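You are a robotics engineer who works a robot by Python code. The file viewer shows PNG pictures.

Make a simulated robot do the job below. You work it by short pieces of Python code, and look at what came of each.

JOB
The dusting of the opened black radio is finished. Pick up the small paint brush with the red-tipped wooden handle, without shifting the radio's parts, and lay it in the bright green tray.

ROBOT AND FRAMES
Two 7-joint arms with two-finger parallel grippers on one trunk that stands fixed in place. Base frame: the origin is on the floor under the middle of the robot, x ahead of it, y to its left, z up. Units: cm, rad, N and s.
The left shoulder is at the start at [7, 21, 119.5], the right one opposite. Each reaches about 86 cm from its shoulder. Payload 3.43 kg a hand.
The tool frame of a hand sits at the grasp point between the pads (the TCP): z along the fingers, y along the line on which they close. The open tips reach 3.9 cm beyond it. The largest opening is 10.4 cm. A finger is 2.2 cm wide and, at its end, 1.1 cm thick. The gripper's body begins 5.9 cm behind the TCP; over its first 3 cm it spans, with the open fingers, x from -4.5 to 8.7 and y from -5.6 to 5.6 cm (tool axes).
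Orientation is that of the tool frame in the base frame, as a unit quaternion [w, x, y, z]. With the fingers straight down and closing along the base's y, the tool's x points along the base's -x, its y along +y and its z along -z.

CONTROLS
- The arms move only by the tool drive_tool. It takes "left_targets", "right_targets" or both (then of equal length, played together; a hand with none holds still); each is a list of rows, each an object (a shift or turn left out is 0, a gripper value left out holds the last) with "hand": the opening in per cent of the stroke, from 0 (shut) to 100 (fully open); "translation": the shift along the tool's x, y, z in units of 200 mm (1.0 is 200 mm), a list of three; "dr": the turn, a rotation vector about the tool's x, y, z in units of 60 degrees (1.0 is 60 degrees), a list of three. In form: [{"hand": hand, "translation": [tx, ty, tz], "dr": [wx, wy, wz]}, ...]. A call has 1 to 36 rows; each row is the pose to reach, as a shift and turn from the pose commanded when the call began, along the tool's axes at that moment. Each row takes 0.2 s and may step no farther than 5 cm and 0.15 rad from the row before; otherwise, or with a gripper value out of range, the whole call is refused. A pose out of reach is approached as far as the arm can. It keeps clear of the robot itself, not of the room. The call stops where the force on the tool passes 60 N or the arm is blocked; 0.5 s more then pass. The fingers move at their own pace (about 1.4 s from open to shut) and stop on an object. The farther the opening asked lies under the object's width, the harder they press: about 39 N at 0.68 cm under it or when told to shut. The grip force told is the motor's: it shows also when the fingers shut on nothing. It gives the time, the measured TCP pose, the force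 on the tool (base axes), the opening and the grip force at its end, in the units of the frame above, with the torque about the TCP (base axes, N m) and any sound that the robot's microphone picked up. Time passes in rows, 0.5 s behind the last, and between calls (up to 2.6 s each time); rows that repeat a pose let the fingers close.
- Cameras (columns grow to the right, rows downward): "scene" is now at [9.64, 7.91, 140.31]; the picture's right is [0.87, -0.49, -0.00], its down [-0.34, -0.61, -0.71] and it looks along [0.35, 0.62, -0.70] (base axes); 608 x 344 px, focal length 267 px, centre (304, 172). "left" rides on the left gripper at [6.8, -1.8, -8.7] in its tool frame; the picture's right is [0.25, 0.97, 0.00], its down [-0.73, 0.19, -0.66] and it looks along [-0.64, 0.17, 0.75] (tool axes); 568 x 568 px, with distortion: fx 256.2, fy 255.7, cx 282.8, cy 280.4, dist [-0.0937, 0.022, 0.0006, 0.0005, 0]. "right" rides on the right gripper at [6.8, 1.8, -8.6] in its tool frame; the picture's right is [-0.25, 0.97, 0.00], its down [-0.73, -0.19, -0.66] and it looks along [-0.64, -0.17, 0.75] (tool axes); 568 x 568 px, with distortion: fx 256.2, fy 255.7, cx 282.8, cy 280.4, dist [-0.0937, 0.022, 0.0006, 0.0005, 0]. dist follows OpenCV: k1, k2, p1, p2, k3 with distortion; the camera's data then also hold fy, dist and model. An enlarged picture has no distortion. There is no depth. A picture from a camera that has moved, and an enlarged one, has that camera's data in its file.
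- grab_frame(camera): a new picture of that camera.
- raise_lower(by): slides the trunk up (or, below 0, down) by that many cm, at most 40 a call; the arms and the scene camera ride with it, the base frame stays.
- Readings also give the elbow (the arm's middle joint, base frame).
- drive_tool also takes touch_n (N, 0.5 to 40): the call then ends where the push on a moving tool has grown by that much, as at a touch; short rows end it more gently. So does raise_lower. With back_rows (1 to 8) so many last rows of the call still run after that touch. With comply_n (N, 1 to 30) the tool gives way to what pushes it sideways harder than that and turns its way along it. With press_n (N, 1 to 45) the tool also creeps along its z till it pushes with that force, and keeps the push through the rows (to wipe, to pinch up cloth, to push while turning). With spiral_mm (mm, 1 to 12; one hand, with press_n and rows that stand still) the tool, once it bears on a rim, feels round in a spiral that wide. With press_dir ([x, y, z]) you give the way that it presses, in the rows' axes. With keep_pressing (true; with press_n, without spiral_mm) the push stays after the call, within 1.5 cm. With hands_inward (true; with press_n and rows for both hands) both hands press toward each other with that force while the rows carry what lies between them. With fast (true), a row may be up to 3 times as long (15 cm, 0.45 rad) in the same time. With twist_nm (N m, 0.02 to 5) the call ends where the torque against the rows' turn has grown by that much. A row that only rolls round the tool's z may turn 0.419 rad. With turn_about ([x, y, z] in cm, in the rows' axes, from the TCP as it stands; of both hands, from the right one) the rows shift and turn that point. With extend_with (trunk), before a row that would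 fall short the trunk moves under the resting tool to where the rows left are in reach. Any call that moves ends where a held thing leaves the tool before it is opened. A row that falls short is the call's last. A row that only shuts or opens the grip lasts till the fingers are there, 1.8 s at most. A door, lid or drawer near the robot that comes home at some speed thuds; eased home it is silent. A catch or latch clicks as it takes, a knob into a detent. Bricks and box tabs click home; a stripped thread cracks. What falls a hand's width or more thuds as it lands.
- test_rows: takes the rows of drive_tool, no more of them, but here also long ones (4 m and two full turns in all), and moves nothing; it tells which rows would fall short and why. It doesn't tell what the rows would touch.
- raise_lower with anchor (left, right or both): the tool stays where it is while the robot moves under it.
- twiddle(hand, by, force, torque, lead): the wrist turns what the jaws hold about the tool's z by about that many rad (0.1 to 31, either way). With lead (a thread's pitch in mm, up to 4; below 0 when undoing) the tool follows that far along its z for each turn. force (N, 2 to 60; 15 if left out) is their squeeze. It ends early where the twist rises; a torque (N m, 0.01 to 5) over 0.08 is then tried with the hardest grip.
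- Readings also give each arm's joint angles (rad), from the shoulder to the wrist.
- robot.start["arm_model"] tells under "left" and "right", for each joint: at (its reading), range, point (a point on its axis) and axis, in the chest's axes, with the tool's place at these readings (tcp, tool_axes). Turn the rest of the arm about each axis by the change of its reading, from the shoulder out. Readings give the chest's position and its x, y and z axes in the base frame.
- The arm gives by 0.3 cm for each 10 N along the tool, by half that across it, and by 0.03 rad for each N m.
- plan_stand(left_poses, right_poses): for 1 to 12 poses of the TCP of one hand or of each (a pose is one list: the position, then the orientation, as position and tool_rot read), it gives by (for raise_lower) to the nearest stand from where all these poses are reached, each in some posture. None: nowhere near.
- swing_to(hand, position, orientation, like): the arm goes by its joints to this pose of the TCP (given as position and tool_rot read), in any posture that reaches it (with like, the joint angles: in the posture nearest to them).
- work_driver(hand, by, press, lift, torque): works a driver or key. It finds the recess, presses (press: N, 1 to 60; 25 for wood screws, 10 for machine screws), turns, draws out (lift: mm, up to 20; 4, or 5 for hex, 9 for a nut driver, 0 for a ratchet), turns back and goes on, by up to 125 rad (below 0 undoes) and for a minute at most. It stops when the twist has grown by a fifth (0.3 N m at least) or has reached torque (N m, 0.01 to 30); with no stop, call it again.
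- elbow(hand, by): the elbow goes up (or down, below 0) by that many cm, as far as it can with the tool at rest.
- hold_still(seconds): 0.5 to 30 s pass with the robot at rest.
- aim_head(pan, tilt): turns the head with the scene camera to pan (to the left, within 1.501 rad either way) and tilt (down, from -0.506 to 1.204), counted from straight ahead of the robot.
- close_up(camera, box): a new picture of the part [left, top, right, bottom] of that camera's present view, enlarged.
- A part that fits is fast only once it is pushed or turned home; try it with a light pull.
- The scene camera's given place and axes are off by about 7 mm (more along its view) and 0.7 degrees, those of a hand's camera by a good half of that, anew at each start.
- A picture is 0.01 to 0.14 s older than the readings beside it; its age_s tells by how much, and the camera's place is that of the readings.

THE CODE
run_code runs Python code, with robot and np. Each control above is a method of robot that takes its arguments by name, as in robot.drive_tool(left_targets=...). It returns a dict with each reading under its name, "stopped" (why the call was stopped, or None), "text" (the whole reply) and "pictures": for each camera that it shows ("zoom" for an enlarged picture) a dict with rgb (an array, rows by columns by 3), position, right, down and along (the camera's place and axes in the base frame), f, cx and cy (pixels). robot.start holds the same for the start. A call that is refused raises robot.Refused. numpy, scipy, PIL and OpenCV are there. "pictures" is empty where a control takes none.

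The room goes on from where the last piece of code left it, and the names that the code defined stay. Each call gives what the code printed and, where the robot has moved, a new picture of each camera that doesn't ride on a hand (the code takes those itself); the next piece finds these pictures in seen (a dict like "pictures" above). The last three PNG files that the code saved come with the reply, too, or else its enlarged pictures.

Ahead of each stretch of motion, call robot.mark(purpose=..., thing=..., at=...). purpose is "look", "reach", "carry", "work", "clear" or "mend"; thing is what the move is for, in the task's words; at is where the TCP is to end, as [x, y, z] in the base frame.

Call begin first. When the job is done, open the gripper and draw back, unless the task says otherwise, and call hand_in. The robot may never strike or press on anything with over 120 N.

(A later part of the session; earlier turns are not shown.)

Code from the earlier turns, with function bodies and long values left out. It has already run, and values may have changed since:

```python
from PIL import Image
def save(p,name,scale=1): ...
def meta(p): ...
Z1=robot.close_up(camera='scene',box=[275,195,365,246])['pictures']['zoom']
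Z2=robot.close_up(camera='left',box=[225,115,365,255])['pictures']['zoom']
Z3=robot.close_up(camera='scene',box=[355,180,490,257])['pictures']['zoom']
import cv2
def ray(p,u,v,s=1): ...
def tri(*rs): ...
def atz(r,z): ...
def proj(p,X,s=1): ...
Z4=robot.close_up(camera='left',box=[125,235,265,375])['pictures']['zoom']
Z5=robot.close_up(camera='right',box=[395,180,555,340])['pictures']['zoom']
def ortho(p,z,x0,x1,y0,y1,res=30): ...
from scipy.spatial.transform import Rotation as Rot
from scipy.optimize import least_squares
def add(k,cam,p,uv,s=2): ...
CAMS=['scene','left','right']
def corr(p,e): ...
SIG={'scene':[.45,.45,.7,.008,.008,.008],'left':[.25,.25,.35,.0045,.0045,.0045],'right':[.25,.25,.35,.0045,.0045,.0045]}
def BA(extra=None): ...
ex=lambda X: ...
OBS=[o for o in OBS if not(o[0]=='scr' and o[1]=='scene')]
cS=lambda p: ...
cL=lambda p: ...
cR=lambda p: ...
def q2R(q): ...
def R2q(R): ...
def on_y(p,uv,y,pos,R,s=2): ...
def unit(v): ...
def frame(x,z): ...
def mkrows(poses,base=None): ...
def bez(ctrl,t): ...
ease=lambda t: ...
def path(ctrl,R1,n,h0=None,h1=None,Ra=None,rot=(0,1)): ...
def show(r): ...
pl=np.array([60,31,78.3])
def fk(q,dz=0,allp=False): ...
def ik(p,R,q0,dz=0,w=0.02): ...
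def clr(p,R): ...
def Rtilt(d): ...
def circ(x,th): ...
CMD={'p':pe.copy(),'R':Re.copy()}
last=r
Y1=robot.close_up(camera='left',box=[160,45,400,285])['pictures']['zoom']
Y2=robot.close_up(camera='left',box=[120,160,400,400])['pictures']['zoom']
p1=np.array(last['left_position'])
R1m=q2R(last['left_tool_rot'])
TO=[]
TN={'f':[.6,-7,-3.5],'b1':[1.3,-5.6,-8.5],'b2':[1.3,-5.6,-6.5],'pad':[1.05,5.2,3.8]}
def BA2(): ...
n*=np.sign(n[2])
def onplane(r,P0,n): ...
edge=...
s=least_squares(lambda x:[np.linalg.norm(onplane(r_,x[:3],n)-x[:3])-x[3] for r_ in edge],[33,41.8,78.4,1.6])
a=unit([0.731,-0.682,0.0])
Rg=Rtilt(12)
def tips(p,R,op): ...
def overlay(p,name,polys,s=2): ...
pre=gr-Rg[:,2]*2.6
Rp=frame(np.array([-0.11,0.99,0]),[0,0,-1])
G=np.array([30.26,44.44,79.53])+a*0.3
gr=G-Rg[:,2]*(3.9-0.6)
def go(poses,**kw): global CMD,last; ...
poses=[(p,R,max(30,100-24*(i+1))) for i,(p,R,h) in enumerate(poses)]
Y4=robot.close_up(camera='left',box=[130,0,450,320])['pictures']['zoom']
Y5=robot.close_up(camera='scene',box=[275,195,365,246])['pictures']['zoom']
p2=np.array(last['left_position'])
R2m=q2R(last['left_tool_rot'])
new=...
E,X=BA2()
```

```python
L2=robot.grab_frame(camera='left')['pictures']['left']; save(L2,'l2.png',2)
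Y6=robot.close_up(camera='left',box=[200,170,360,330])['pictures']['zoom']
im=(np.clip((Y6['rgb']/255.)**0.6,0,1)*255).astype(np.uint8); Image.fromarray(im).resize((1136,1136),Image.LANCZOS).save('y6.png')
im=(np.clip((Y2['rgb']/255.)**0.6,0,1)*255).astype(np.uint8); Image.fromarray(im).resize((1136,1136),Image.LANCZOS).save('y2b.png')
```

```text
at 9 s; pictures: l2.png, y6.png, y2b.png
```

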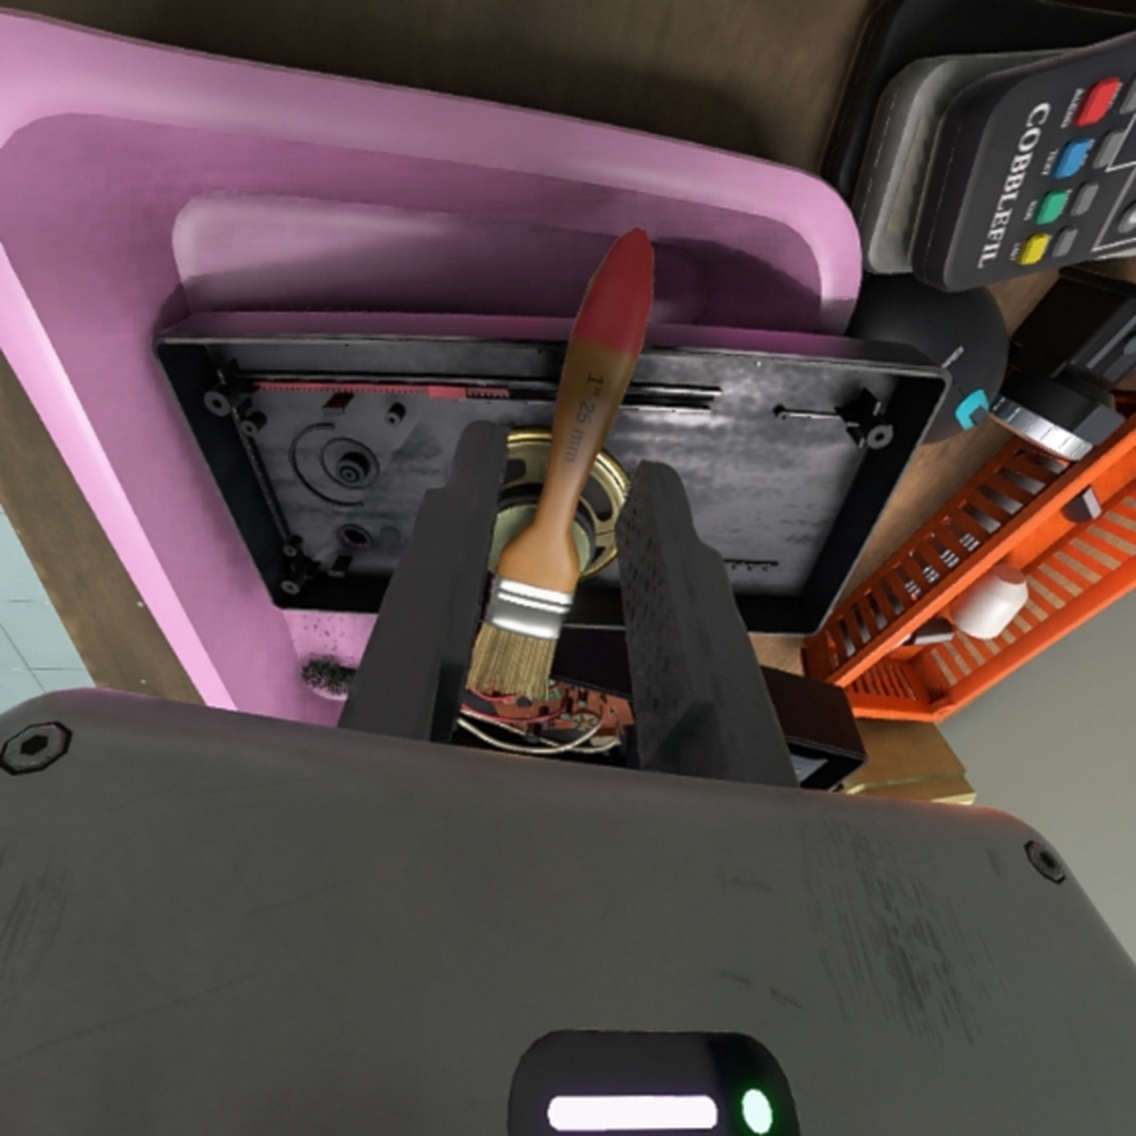

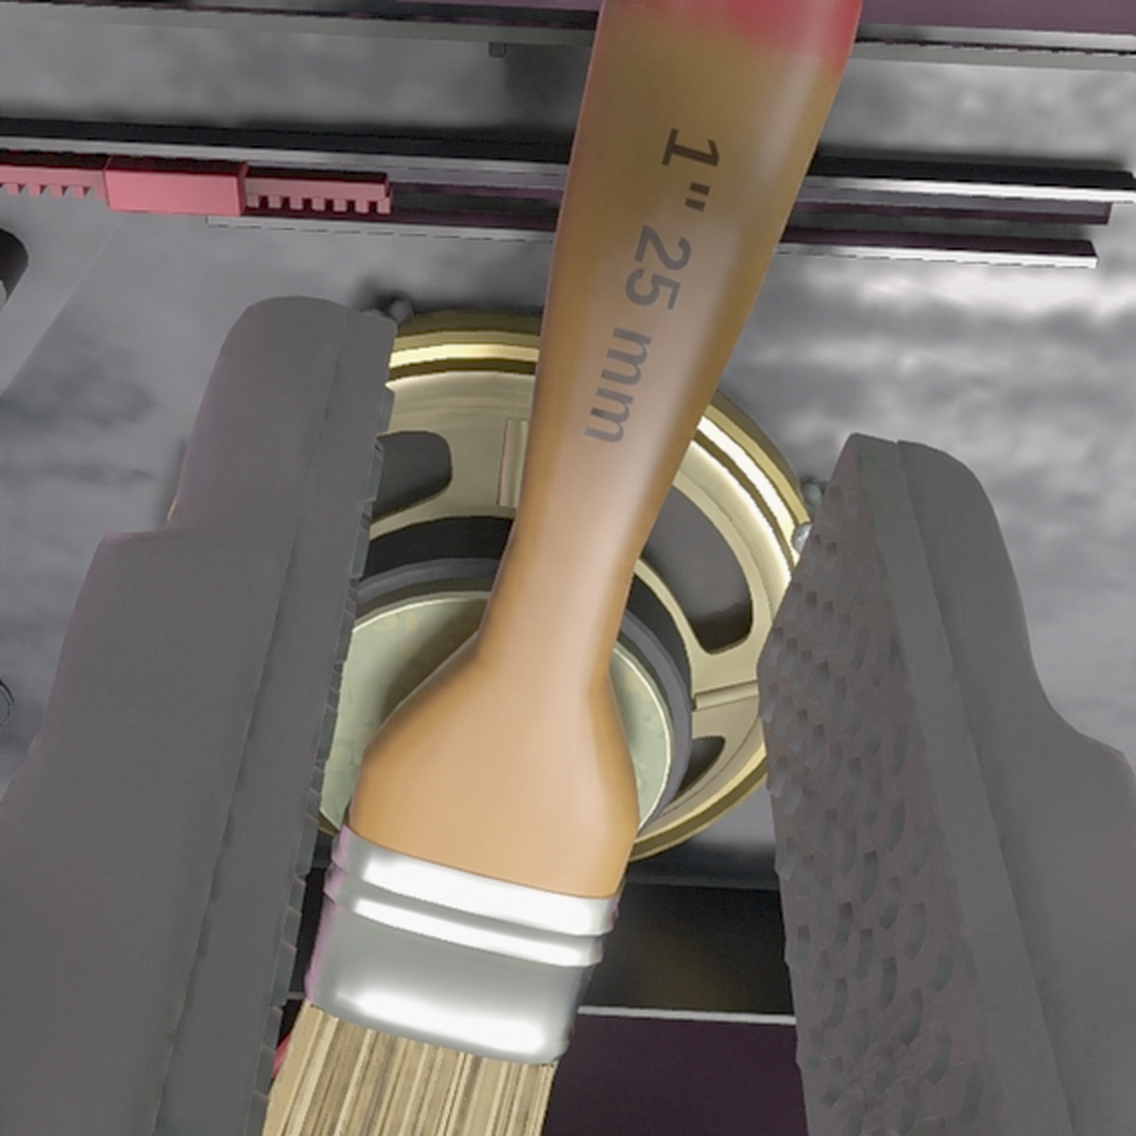

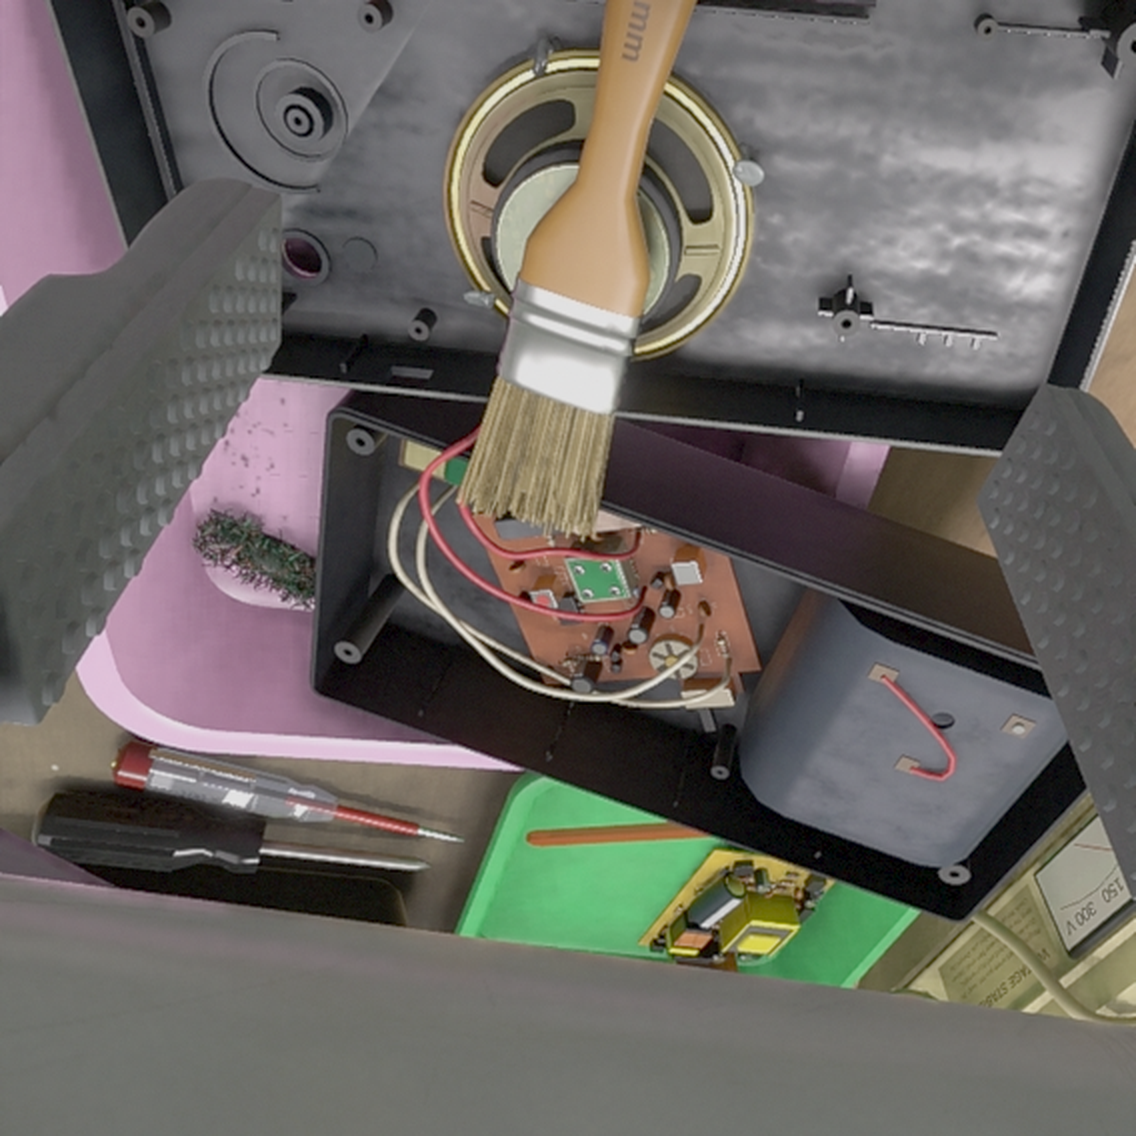

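```python
TO=[t for t in TO if t[0]!='pad']
PADS=[(0,10.41,sg,Y1,uv,p1,R1m) for sg,uv in (((1,-1),(151,693)),((-1,-1),(151,858)),((1,1),(1005,909)),((-1,1),(933,1038)))]
PADS+=[(1,3.07,sg,Y6,uv,p2,R2m) for sg,uv in (((1,-1),(397,321)),((1,1),(853,432)),((-1,1),(757,668)))]
def BA3(sp=.1,sr=.005):
    names=sorted(set(o[0] for o in OBS)); tn=['f','b1','b2']
    def loc_(p,u,v,s):
        o,d=ray(p,u,v,s); B=np.stack([p['right'],p['down'],p['along']],1); return o,B,np.linalg.solve(B,d)
    key=lambda p:tuple(np.round(p['position'],1))
    views=sorted(set(key(o[2]) for o in OBS)); V=np.array([views.index(key(o[2])) for o in OBS]); nv=6*len(views)
    loc=[(names.index(k),CAMS.index(c))+loc_(p,u,v,s) for k,c,p,u,v,s in OBS]
    I=np.array([l[0] for l in loc]);Cc=np.array([l[1] for l in loc]);O=np.array([l[2] for l in loc]);BB=np.array([l[3] for l in loc]);D=np.array([l[4] for l in loc])
    tl=[(tn.index(k),np.array(sg),CAMS.index(c))+loc_(p,*uv,2)+(pp,RR,.003) for k,sg,c,p,uv,pp,RR,sd in TO]
    pd=[(i,op,sg)+loc_(p,*uv,2)+(pp,RR) for i,op,sg,p,uv,pp,RR in PADS]; nz=max(x[0] for x in PADS)+1
    X0=np.array([tri(*[ray(corr(p,E[c]),u,v,s) for k,c,p,u,v,s in OBS if k==n])[0] for n in names])
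    sig=np.concatenate([SIG[c] for c in CAMS]); i1=27+2+nz
    def res(x):
        Ee=x[:18].reshape(3,6); Tt=x[18:27].reshape(-1,3); pw=x[27:i1]; Ve=x[i1:i1+nv].reshape(-1,6); Xx=x[i1+nv:].reshape(-1,3); Rm=Rot.from_rotvec(Ee[:,3:]).as_matrix()
        Eo=Ee[Cc]+Ve[V]
        oo=O+np.einsum('nij,nj->ni',BB,Eo[:,:3]); d=np.einsum('nij,njk,nk->ni',BB,Rot.from_rotvec(Eo[:,3:]).as_matrix(),D); w=Xx[I]-oo; w/=np.linalg.norm(w,axis=1)[:,None]
        r=[np.cross(w,d).ravel()/0.0012]
        for i,sg,c,o,B,dl,pp,RR,sd in tl: r.append(np.cross(unit(pp+RR@(Tt[i]*sg)-o-B@Ee[c,:3]),B@Rm[c]@dl)/sd)
        for i,op,sg,o,B,dl,pp,RR in pd: r.append(np.cross(unit(pp+RR@np.array([sg[0]*pw[0],sg[1]*(op/2+pw[1]),pw[2+i]])-o-B@Ee[1,:3]),B@Rm[1]@dl)/.003)
        r.append((pw[:3]-[1.05,0.03,3.85])/[.1,.1,.07]); r.append(x[:18]/sig); r.append((Ve/([sp]*3+[sr]*3)).ravel()); r.append(ex(dict(zip(names,Xx))))
        return np.concatenate(r)
    s=least_squares(res,np.concatenate([np.concatenate([E[c] for c in CAMS]),np.array([TN[k] for k in tn]).ravel(),[1.05,0]+[3.8]*nz,np.zeros(nv),X0.ravel()]),loss='soft_l1',f_scale=2)
    r=np.linalg.norm(s.fun[:3*len(loc)].reshape(-1,3),axis=1); print('rms',np.sqrt((r**2).mean()),'max',r.max(),OBS[r.argmax()][:2])
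    print('tool res',np.linalg.norm(s.fun[3*len(loc):3*len(loc)+3*len(tl)+3*len(pd)].reshape(-1,3),axis=1),'pad',s.x[27:i1])
    VE=dict(zip(views,s.x[i1:i1+nv].reshape(-1,6)))
    for v in VE: print(np.array(v),VE[v][:3],np.degrees(VE[v][3:]))
    return dict(zip(CAMS,s.x[:18].reshape(3,6))),VE,dict(zip(names,s.x[i1+nv:].reshape(-1,3)))
for sp,sr in ((.25,.008),(.1,.005)):
    E,VE,X=BA3(sp,sr)
    for c in CAMS: print(c,E[c][:3],np.degrees(E[c][3:]))
    for k in ('a_mm','a_one','a_tip','a_glue1','s1','pcb_nl','pcb_nr'): print(k,X[k],'tool',R2m.T@(X[k]-p2))
```

```text
rms 0.5742140913731787 max 3.1956920549674512 ('scr', 'right')
tool res [0.15 0.09 0.15 0.12 0.16 0.28 0.22 0.32 0.2  0.2  0.01 0.17 0.65 0.7
 1.72 0.57 0.91 0.9  0.79] pad [1.07 0.12 3.86 2.51]
[  9.6   7.9 140.3] [ 0.1  -0.02 -0.04] [ 0.18 -0.2  -0.1 ]
[ 21.4  38.6 111.8] [ 0.01 -0.05  0.05] [ 0.22 -0.17 -0.2 ]
[22.4 45.8 90.9] [-0.06  0.01  0.13] [-0.16  0.04  0.1 ]
[ 24.    3.5 113.1] [ 0.04 -0.12 -0.19] [-0.04  0.25  0.09]
[24.9 45.3 97.8] [ 0.07  0.05 -0.03] [ 0.14 -0.06  0.04]
scene [ 0.46  0.18 -0.74] [-0.23  0.   -0.22]
left [0.05 0.14 0.08] [ 0.07  0.16 -0.16]
right [ 0.04 -0.12 -0.39] [-0.01  0.08  0.03]
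a_mm [30.09 44.41 80.18] tool [ 0.39 -0.02  2.69]
a_one [28.54 45.91 80.04] tool [ 2.54 -0.01  2.84]
a_tip [26.32 48.08 79.68] tool [ 5.65 -0.01  3.2 ]
a_glue1 [33.55 45.4  78.35] tool [-1.46  2.62  5.13]
s1 [29.37 25.33 74.3 ] tool [-12.08 -15.38   5.45]
pcb_nl [60.98 32.43 74.77] tool [-30.37  10.86  10.59]
pcb_nr [66.39 25.69 74.87] tool [-38.93   9.67  10.25]
rms 0.5818095573142071 max 3.2143605792988965 ('scr', 'right')
tool res [0.13 0.13 0.17 0.09 0.2  0.32 0.25 0.37 0.23 0.25 0.03 0.22 0.65 0.69
 1.75 0.61 0.91 0.95 0.79] pad [1.07 0.11 3.87 2.51]
[  9.6   7.9 140.3] [ 0.02 -0.01 -0.01] [ 0.13 -0.12 -0.03]
[ 21.4  38.6 111.8] [-0.01 -0.04  0.01] [ 0.18 -0.11 -0.16]
[22.4 45.8 90.9] [-0.05  0.    0.09] [-0.08  0.01  0.06]
[ 24.    3.5 113.1] [ 0.01 -0.02 -0.04] [0.01 0.15 0.04]
[24.9 45.3 97.8] [ 0.06  0.03 -0.07] [ 0.11 -0.01  0.07]
scene [ 0.5   0.12 -0.85] [-0.21 -0.05 -0.24]
left [0.06 0.16 0.1 ] [ 0.16  0.13 -0.16]
right [ 0.06 -0.15 -0.59] [0.01 0.12 0.04]
a_mm [30.07 44.43 80.17] tool [ 0.42 -0.02  2.7 ]
a_one [28.52 45.93 80.04] tool [ 2.57 -0.    2.84]
a_tip [26.29 48.1  79.68] tool [ 5.69 -0.01  3.2 ]
a_glue1 [33.53 45.43 78.33] tool [-1.44  2.62  5.15]
s1 [29.34 25.33 74.27] tool [-12.06 -15.41   5.49]
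pcb_nl [61.02 32.43 74.68] tool [-30.4   10.88  10.68]
pcb_nr [66.44 25.68 74.78] tool [-38.97   9.68  10.34]
at 9 s; pictures: none, as the robot has not moved
```

```python
gr2=CMD['p']+Rg[:,2]*1.4
robot.mark(purpose='reach',thing='small paint brush with the red-tipped wooden handle',at=gr2.tolist())
poses=path([CMD['p'],gr2],Rg,3); poses=[(p,R,h) for (p,R,_),h in zip(poses,(30,26,22))]
r=go(poses,touch_n=4)
if r['stopped'] is None:
    r=go([(gr2,Rg,7)])
Y7=robot.close_up(camera='left',box=[150,90,430,370])['pictures']['zoom']
def saveg(p,name,g=0.7): Image.fromarray((np.clip((p['rgb']/255.)**g,0,1)*255).astype(np.uint8)).resize((p['rgb'].shape[1]*2,p['rgb'].shape[0]*2),Image.LANCZOS).save(name)
saveg(Y7,'y7.png')
Y8=robot.close_up(camera='scene',box=[275,195,365,246])['pictures']['zoom']; save(Y8,'y8.png',2)
```

```text
clock: 9.8
left_position: [30.21, 43.99, 81.3]
left_tool_rot: [0.038, 0.364, 0.926, 0.096]
left_ft_force: [-1.0, -0.1, -0.4]
left_ft_torque: [0.04, -0.01, 0.01]
left_opening: 2.26
left_grasp_force: 0.1
left_joint angles: [1.653, 1.463, -2.19, 2.251, -1.121, -0.531, 1.531]
left_elbow: [13.63, 55.92, 118.26]
left joints allow a turn about the tool's z of: [4.538, -1.396]
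trunk travel left (down, up): [-68.9, 25.1]
chest position: [0.34, 0.27, 119.47]
aim [30.21 43.95 81.39] rot err deg [-0.13  0.08  0.09]
clock: 11.1
left_position: [30.2, 43.95, 81.28]
left_tool_rot: [0.038, 0.365, 0.925, 0.097]
left_ft_force: [0.6, 0.0, 0.4]
left_mean force: [0.0, -0.06, 0.11]
left_ft_torque: [-0.03, -0.03, 0.03]
left_opening: 1.36
left_grasp_force: 23.1
left_joint angles: [1.651, 1.461, -2.189, 2.253, -1.119, -0.536, 1.532]
left_elbow: [13.43, 56.18, 118.34]
left joints allow a turn about the tool's z of: [4.538, -1.396]
trunk travel left (down, up): [-68.9, 25.1]
chest position: [0.34, 0.27, 119.47]
aim [30.21 43.95 81.39] rot err deg [-0.01  0.05 -0.05]
at 11 s; pictures: scene, y7.png, y8.png
```

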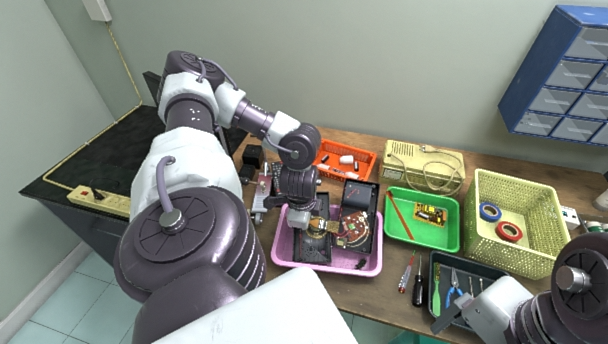

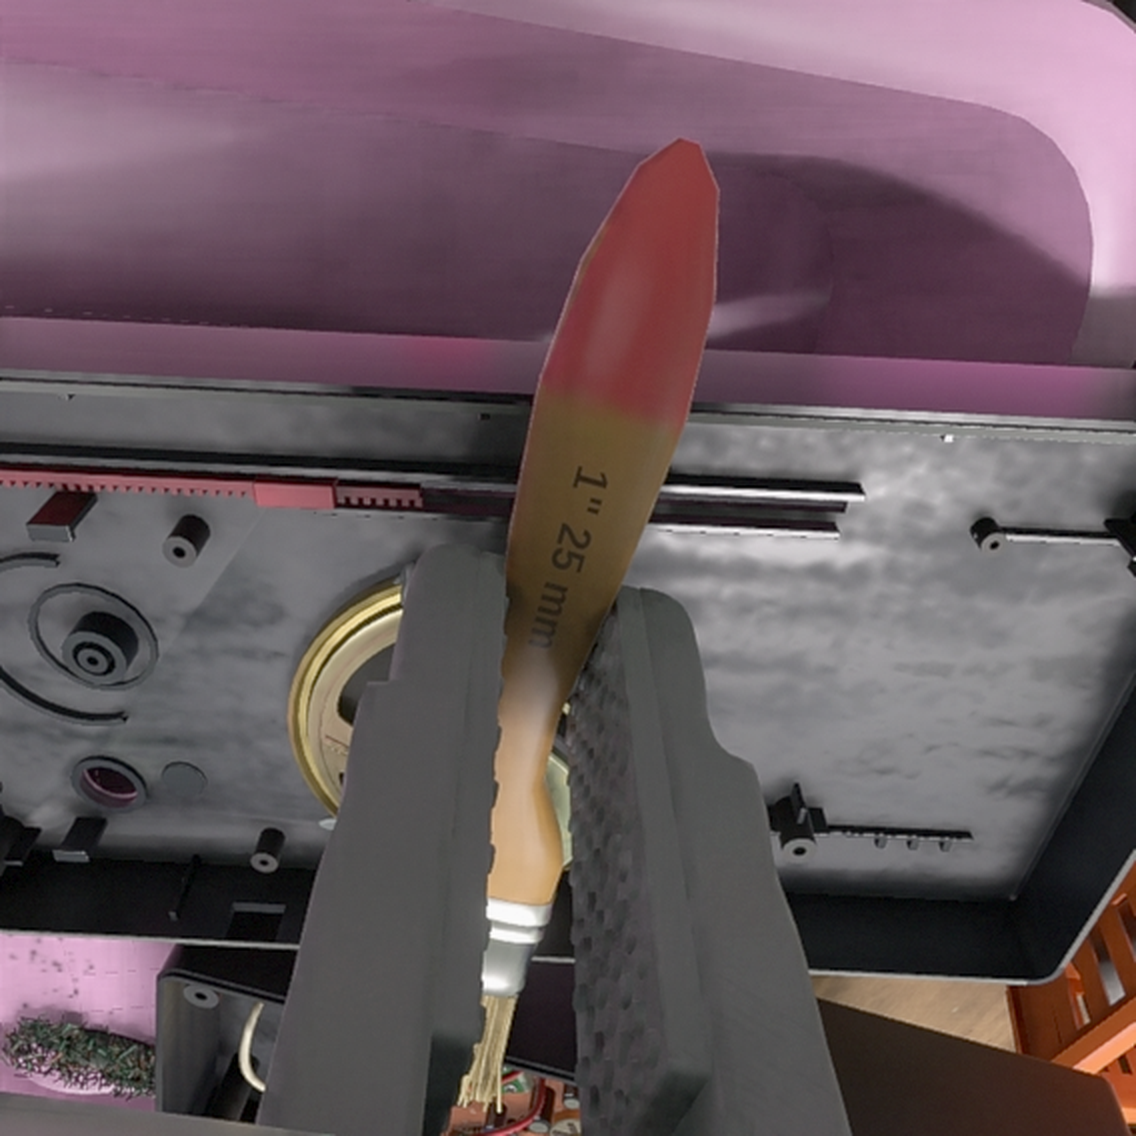

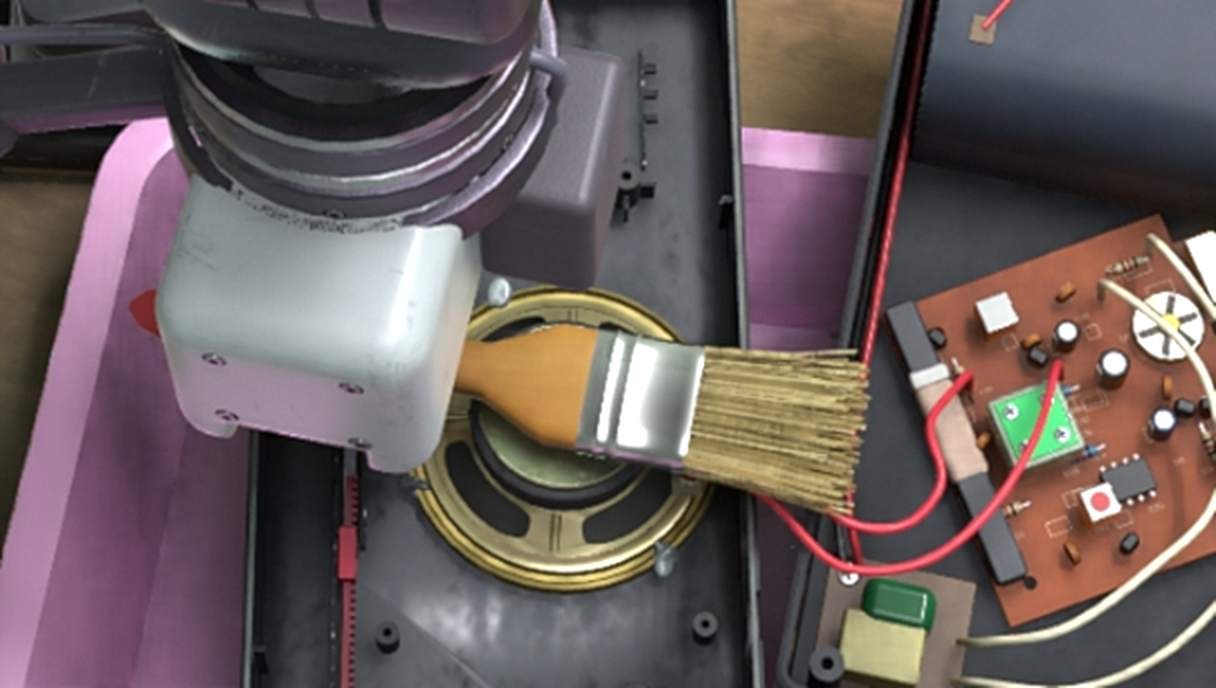

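```python
p3=np.array(last['left_position']);R3m=q2R(last['left_tool_rot'])
up=np.array([31.6,43.6,88.3])
poses=path([CMD['p'],CMD['p']+[0,0,3.5],CMD['p']+[0.2,0,5.5],up],Rtilt(8),8,rot=(0.35,1)); poses=[(p,R,3) for p,R,h in poses]
t=robot.test_rows(left_targets=mkrows(poses+[(pl+[0,0,11],Rp,None),(pl-[0,0,2],Rp,None)]))['text']; print(t)
if t.startswith('every'):
    robot.mark(purpose='carry',thing='small paint brush with the red-tipped wooden handle',at=up.tolist())
    r=go(poses)
    Y9=robot.close_up(camera='left',box=[150,90,430,370])['pictures']['zoom']; saveg(Y9,'y9.png')
    Y10=robot.close_up(camera='scene',box=[265,165,475,290])['pictures']['zoom']; save(Y10,'y10.png',2)
```

```text
every row is in reach
clock: 13.0
left_position: [31.58, 43.68, 88.52]
left_tool_rot: [0.027, 0.367, 0.928, 0.066]
left_ft_force: [0.6, -0.3, -0.4]
left_ft_torque: [0.02, 0.0, 0.0]
left_opening: 1.36
left_grasp_force: 38.9
left_joint angles: [1.826, 1.485, -2.012, 2.309, -1.421, -0.255, 1.63]
left_elbow: [12.92, 56.07, 119.48]
left joints allow a turn about the tool's z of: [4.538, -1.396]
trunk travel left (down, up): [-68.9, 25.1]
chest position: [0.34, 0.28, 119.47]
aim [31.6 43.6 88.3] rot err deg [ 0.06 -0.19 -0.15]
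at 13 s; pictures: scene, y9.png, y10.png
```

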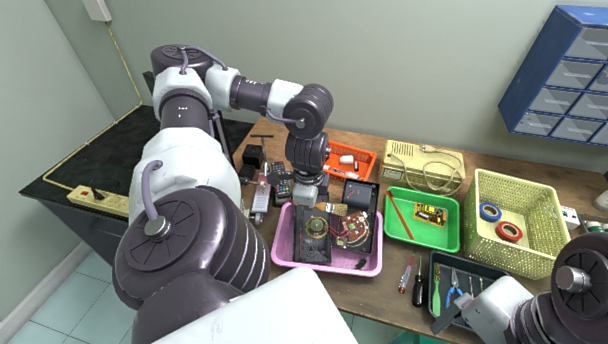

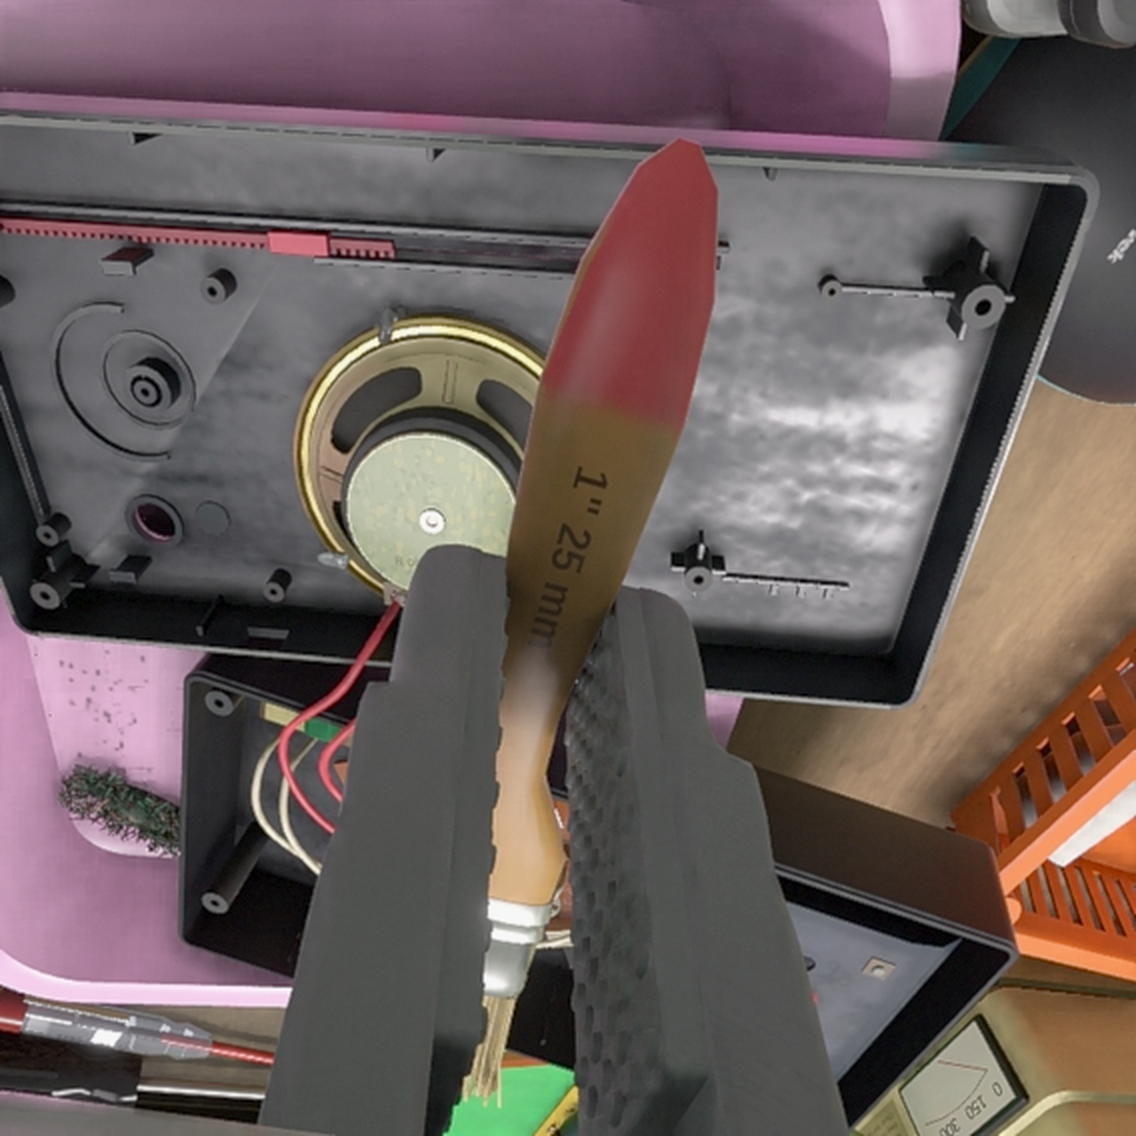

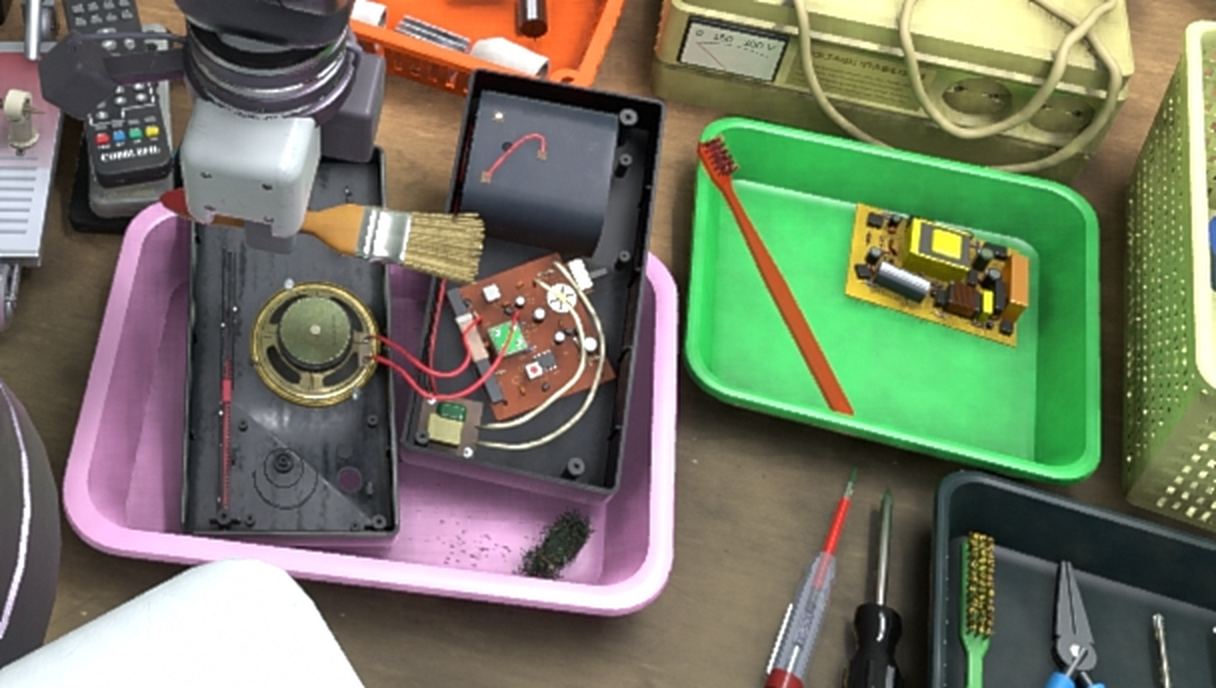

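```python
def cv_(p,cam):
    k=tuple(np.round(p['position'],1)); return corr(p,E[cam]+VE.get(k,np.zeros(6)))
prof=[(0,.2),(1.2,.68),(2.4,.8),(4,.76),(5.4,.64),(7.1,.52),(7.7,.62),(9,1.22),(12,1.27),(15.6,1.66)]
BR=np.array([(5.7-s_,w,1.7-0.035*s_) for s_,w in prof]+[(5.7-s_,-w,1.7-0.035*s_) for s_,w in prof[::-1]])
def tipz(op): return 3.87-0.37*(10.41-op)/2
def tips(p,R,op): return [np.array([p+R@np.array([x,sg*y,tipz(op)]) for x,y in ((1.1,op/2),(-1.1,op/2),(-1.1,op/2+1.1),(1.1,op/2+1.1))]) for sg in (1,-1)]
def Rplace(deg,pitch=0):
    x=np.array([np.cos(np.radians(deg)),np.sin(np.radians(deg)),0]); return frame(x,np.array([0,0,-1])+np.tan(np.radians(pitch))*x)
pl=np.array([60.0,31.9,76.7]); Rp=Rplace(97,2)
im=ortho(cv_(Z3,'scene'),74.5,45,80,14,49,30)
w2=lambda P_:np.stack([(P_[:,0]-45)*30,(49-P_[:,1])*30],1).round().astype(np.int32)
for P_ in [pl+BR@Rp.T]+tips(pl,Rp,2.2): cv2.polylines(im,[w2(P_)],True,(0,0,255),2)
tb0=tri(ray(cv_(Z4,'left'),428,303,2),ray(cv_(Y2,'left'),530,838,2),ray(cv_(Z3,'scene'),524,545,2)); tb1=tri(ray(cv_(Z3,'scene'),292,100,2),ray(cv_(Z5,'right'),1010,525,2)); print(tb0,tb1)
cv2.polylines(im,[w2(np.array([tb0[0],tb1[0]]))],False,(255,0,0),2)
rim=np.array([atz(ray(cv_(Z3,'scene'),*uv,2),78.2) for uv in ((305,100),(330,72),(370,75),(860,178),(905,205),(917,250),(915,600),(895,628),(850,625),(340,505),(295,475),(281,430))])
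cv2.polylines(im,[w2(rim)],True,(255,0,255),2)
Image.fromarray(im).save('o0.png')
ab=np.array([60.0,31.9,85.5])
poses=path([CMD['p'],[36,41.5,92.5],[57,30,95],ab+[0,0,5],ab],Rp,16,rot=(0,0.9))
print(robot.test_rows(left_targets=mkrows(poses+[(pl,Rp,None)]))['text'])
for p,R,h in poses: print(p,'tip',p+R@BR[0],'bristles',p+R@BR[9])
```

```text
(array([55.08, 26.69, 75.18]), [0.03, 0.05, 0.03]) (array([58.25, 42.22, 78.76]), [0.1, 0.1])
every row is in reach
[31.81 43.5  88.49] tip [27.98 47.74 86.84] bristles [40.23 37.98 87.56]
[32.53 43.14 89.  ] tip [28.8  47.48 87.37] bristles [40.79 37.4  88.04]
[33.97 42.41 89.75] tip [30.41 46.9  88.14] bristles [41.97 36.33 88.73]
[36.28 41.24 90.6 ] tip [32.95 45.9  89.02] bristles [43.94 34.74 89.51]
[39.46 39.65 91.42] tip [36.4  44.51 89.86] bristles [46.68 32.68 90.25]
[43.25 37.8  92.04] tip [40.51 42.86 90.51] bristles [49.97 30.36 90.8 ]
[47.28 35.95 92.34] tip [44.89 41.18 90.83] bristles [53.43 28.04 91.03]
[51.1  34.32 92.24] tip [49.06 39.71 90.74] bristles [56.65 25.98 90.87]
[54.34 33.09 91.71] tip [52.67 38.6  90.22] bristles [59.27 24.38 90.29]
[56.79 32.32 90.82] tip [55.46 37.92 89.33] bristles [61.13 23.31 89.37]
[58.43 31.94 89.69] tip [57.4  37.61 88.2 ] bristles [62.23 22.69 88.21]
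[59.36 31.83 88.46] tip [58.58 37.54 86.97] bristles [62.71 22.42 86.97]
[59.8  31.85 87.3 ] tip [59.2  37.58 85.8 ] bristles [62.83 22.33 85.8 ]
[59.96 31.88 86.35] tip [59.45 37.62 84.85] bristles [62.83 22.31 84.85]
[60.   31.9  85.72] tip [59.49 37.64 84.22] bristles [62.85 22.32 84.23]
[60.  31.9 85.5] tip [59.5  37.64 84.  ] bristles [62.85 22.32 84.  ]
at 13 s; pictures: scene, o0.png
```

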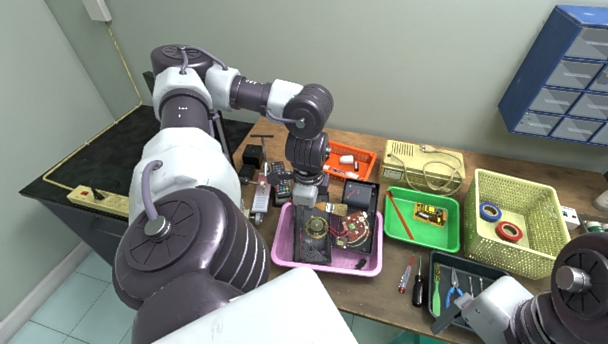

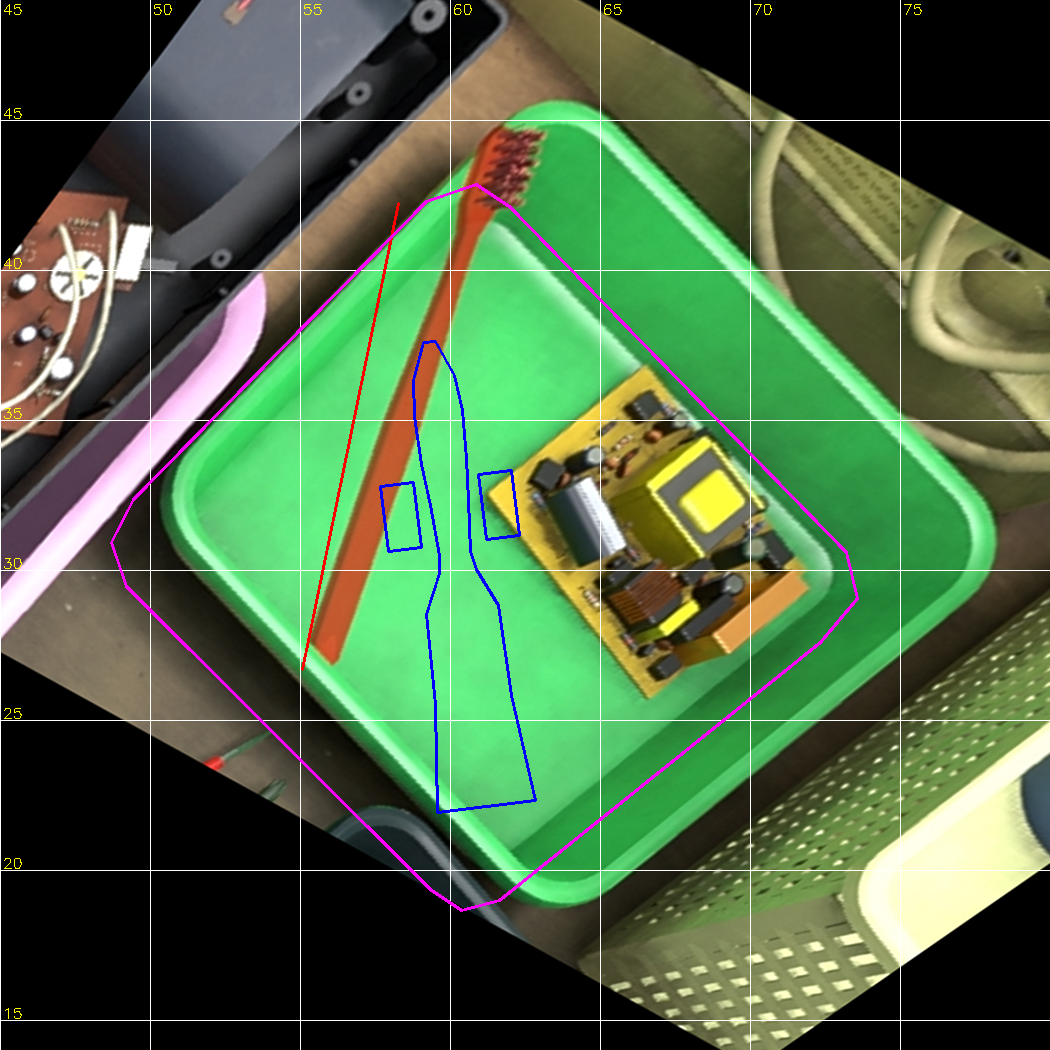

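```python
ab=np.array([59.2,31.5,84.5]); Rp=Rplace(99,2); pl=np.array([59.2,31.5,76.7])
poses=path([CMD['p'],[36,41.5,92.5],[56,30,95],ab+[0,0,6],ab],Rp,17,rot=(0,0.9))
t=robot.test_rows(left_targets=mkrows(poses+[(pl,Rp,None)]))['text']; print(t)
if t.startswith('every'):
    robot.mark(purpose='carry',thing='small paint brush, to the bright green tray',at=ab.tolist())
    r=go(poses)
    L3=robot.grab_frame(camera='left')['pictures']['left']; save(L3,'l3.png',2)
    W1=robot.close_up(camera='left',box=[130,50,430,350])['pictures']['zoom']; saveg(W1,'w1.png',0.85)
    W2=robot.close_up(camera='scene',box=[355,165,505,260])['pictures']['zoom']; save(W2,'w2.png',2)
```

```text
every row is in reach
clock: 16.8
left_position: [59.15, 31.54, 84.56]
left_tool_rot: [-0.014, 0.648, 0.762, 0.01]
left_ft_force: [0.6, 0.1, -0.1]
left_ft_torque: [-0.01, 0.03, -0.02]
left_opening: 1.36
left_grasp_force: 38.9
left_joint angles: [1.669, 0.541, -2.152, 1.176, -1.131, 0.251, 0.827]
left_elbow: [38.79, 36.89, 120.73]
left joints allow a turn about the tool's z of: [4.014, -2.269]
trunk travel left (down, up): [-68.9, 25.1]
chest position: [0.61, -0.03, 119.38]
aim [59.2 31.5 84.5] rot err deg [-0.06  0.16  0.25]
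at 17 s; pictures: scene, l3.png, w1.png, w2.png
```

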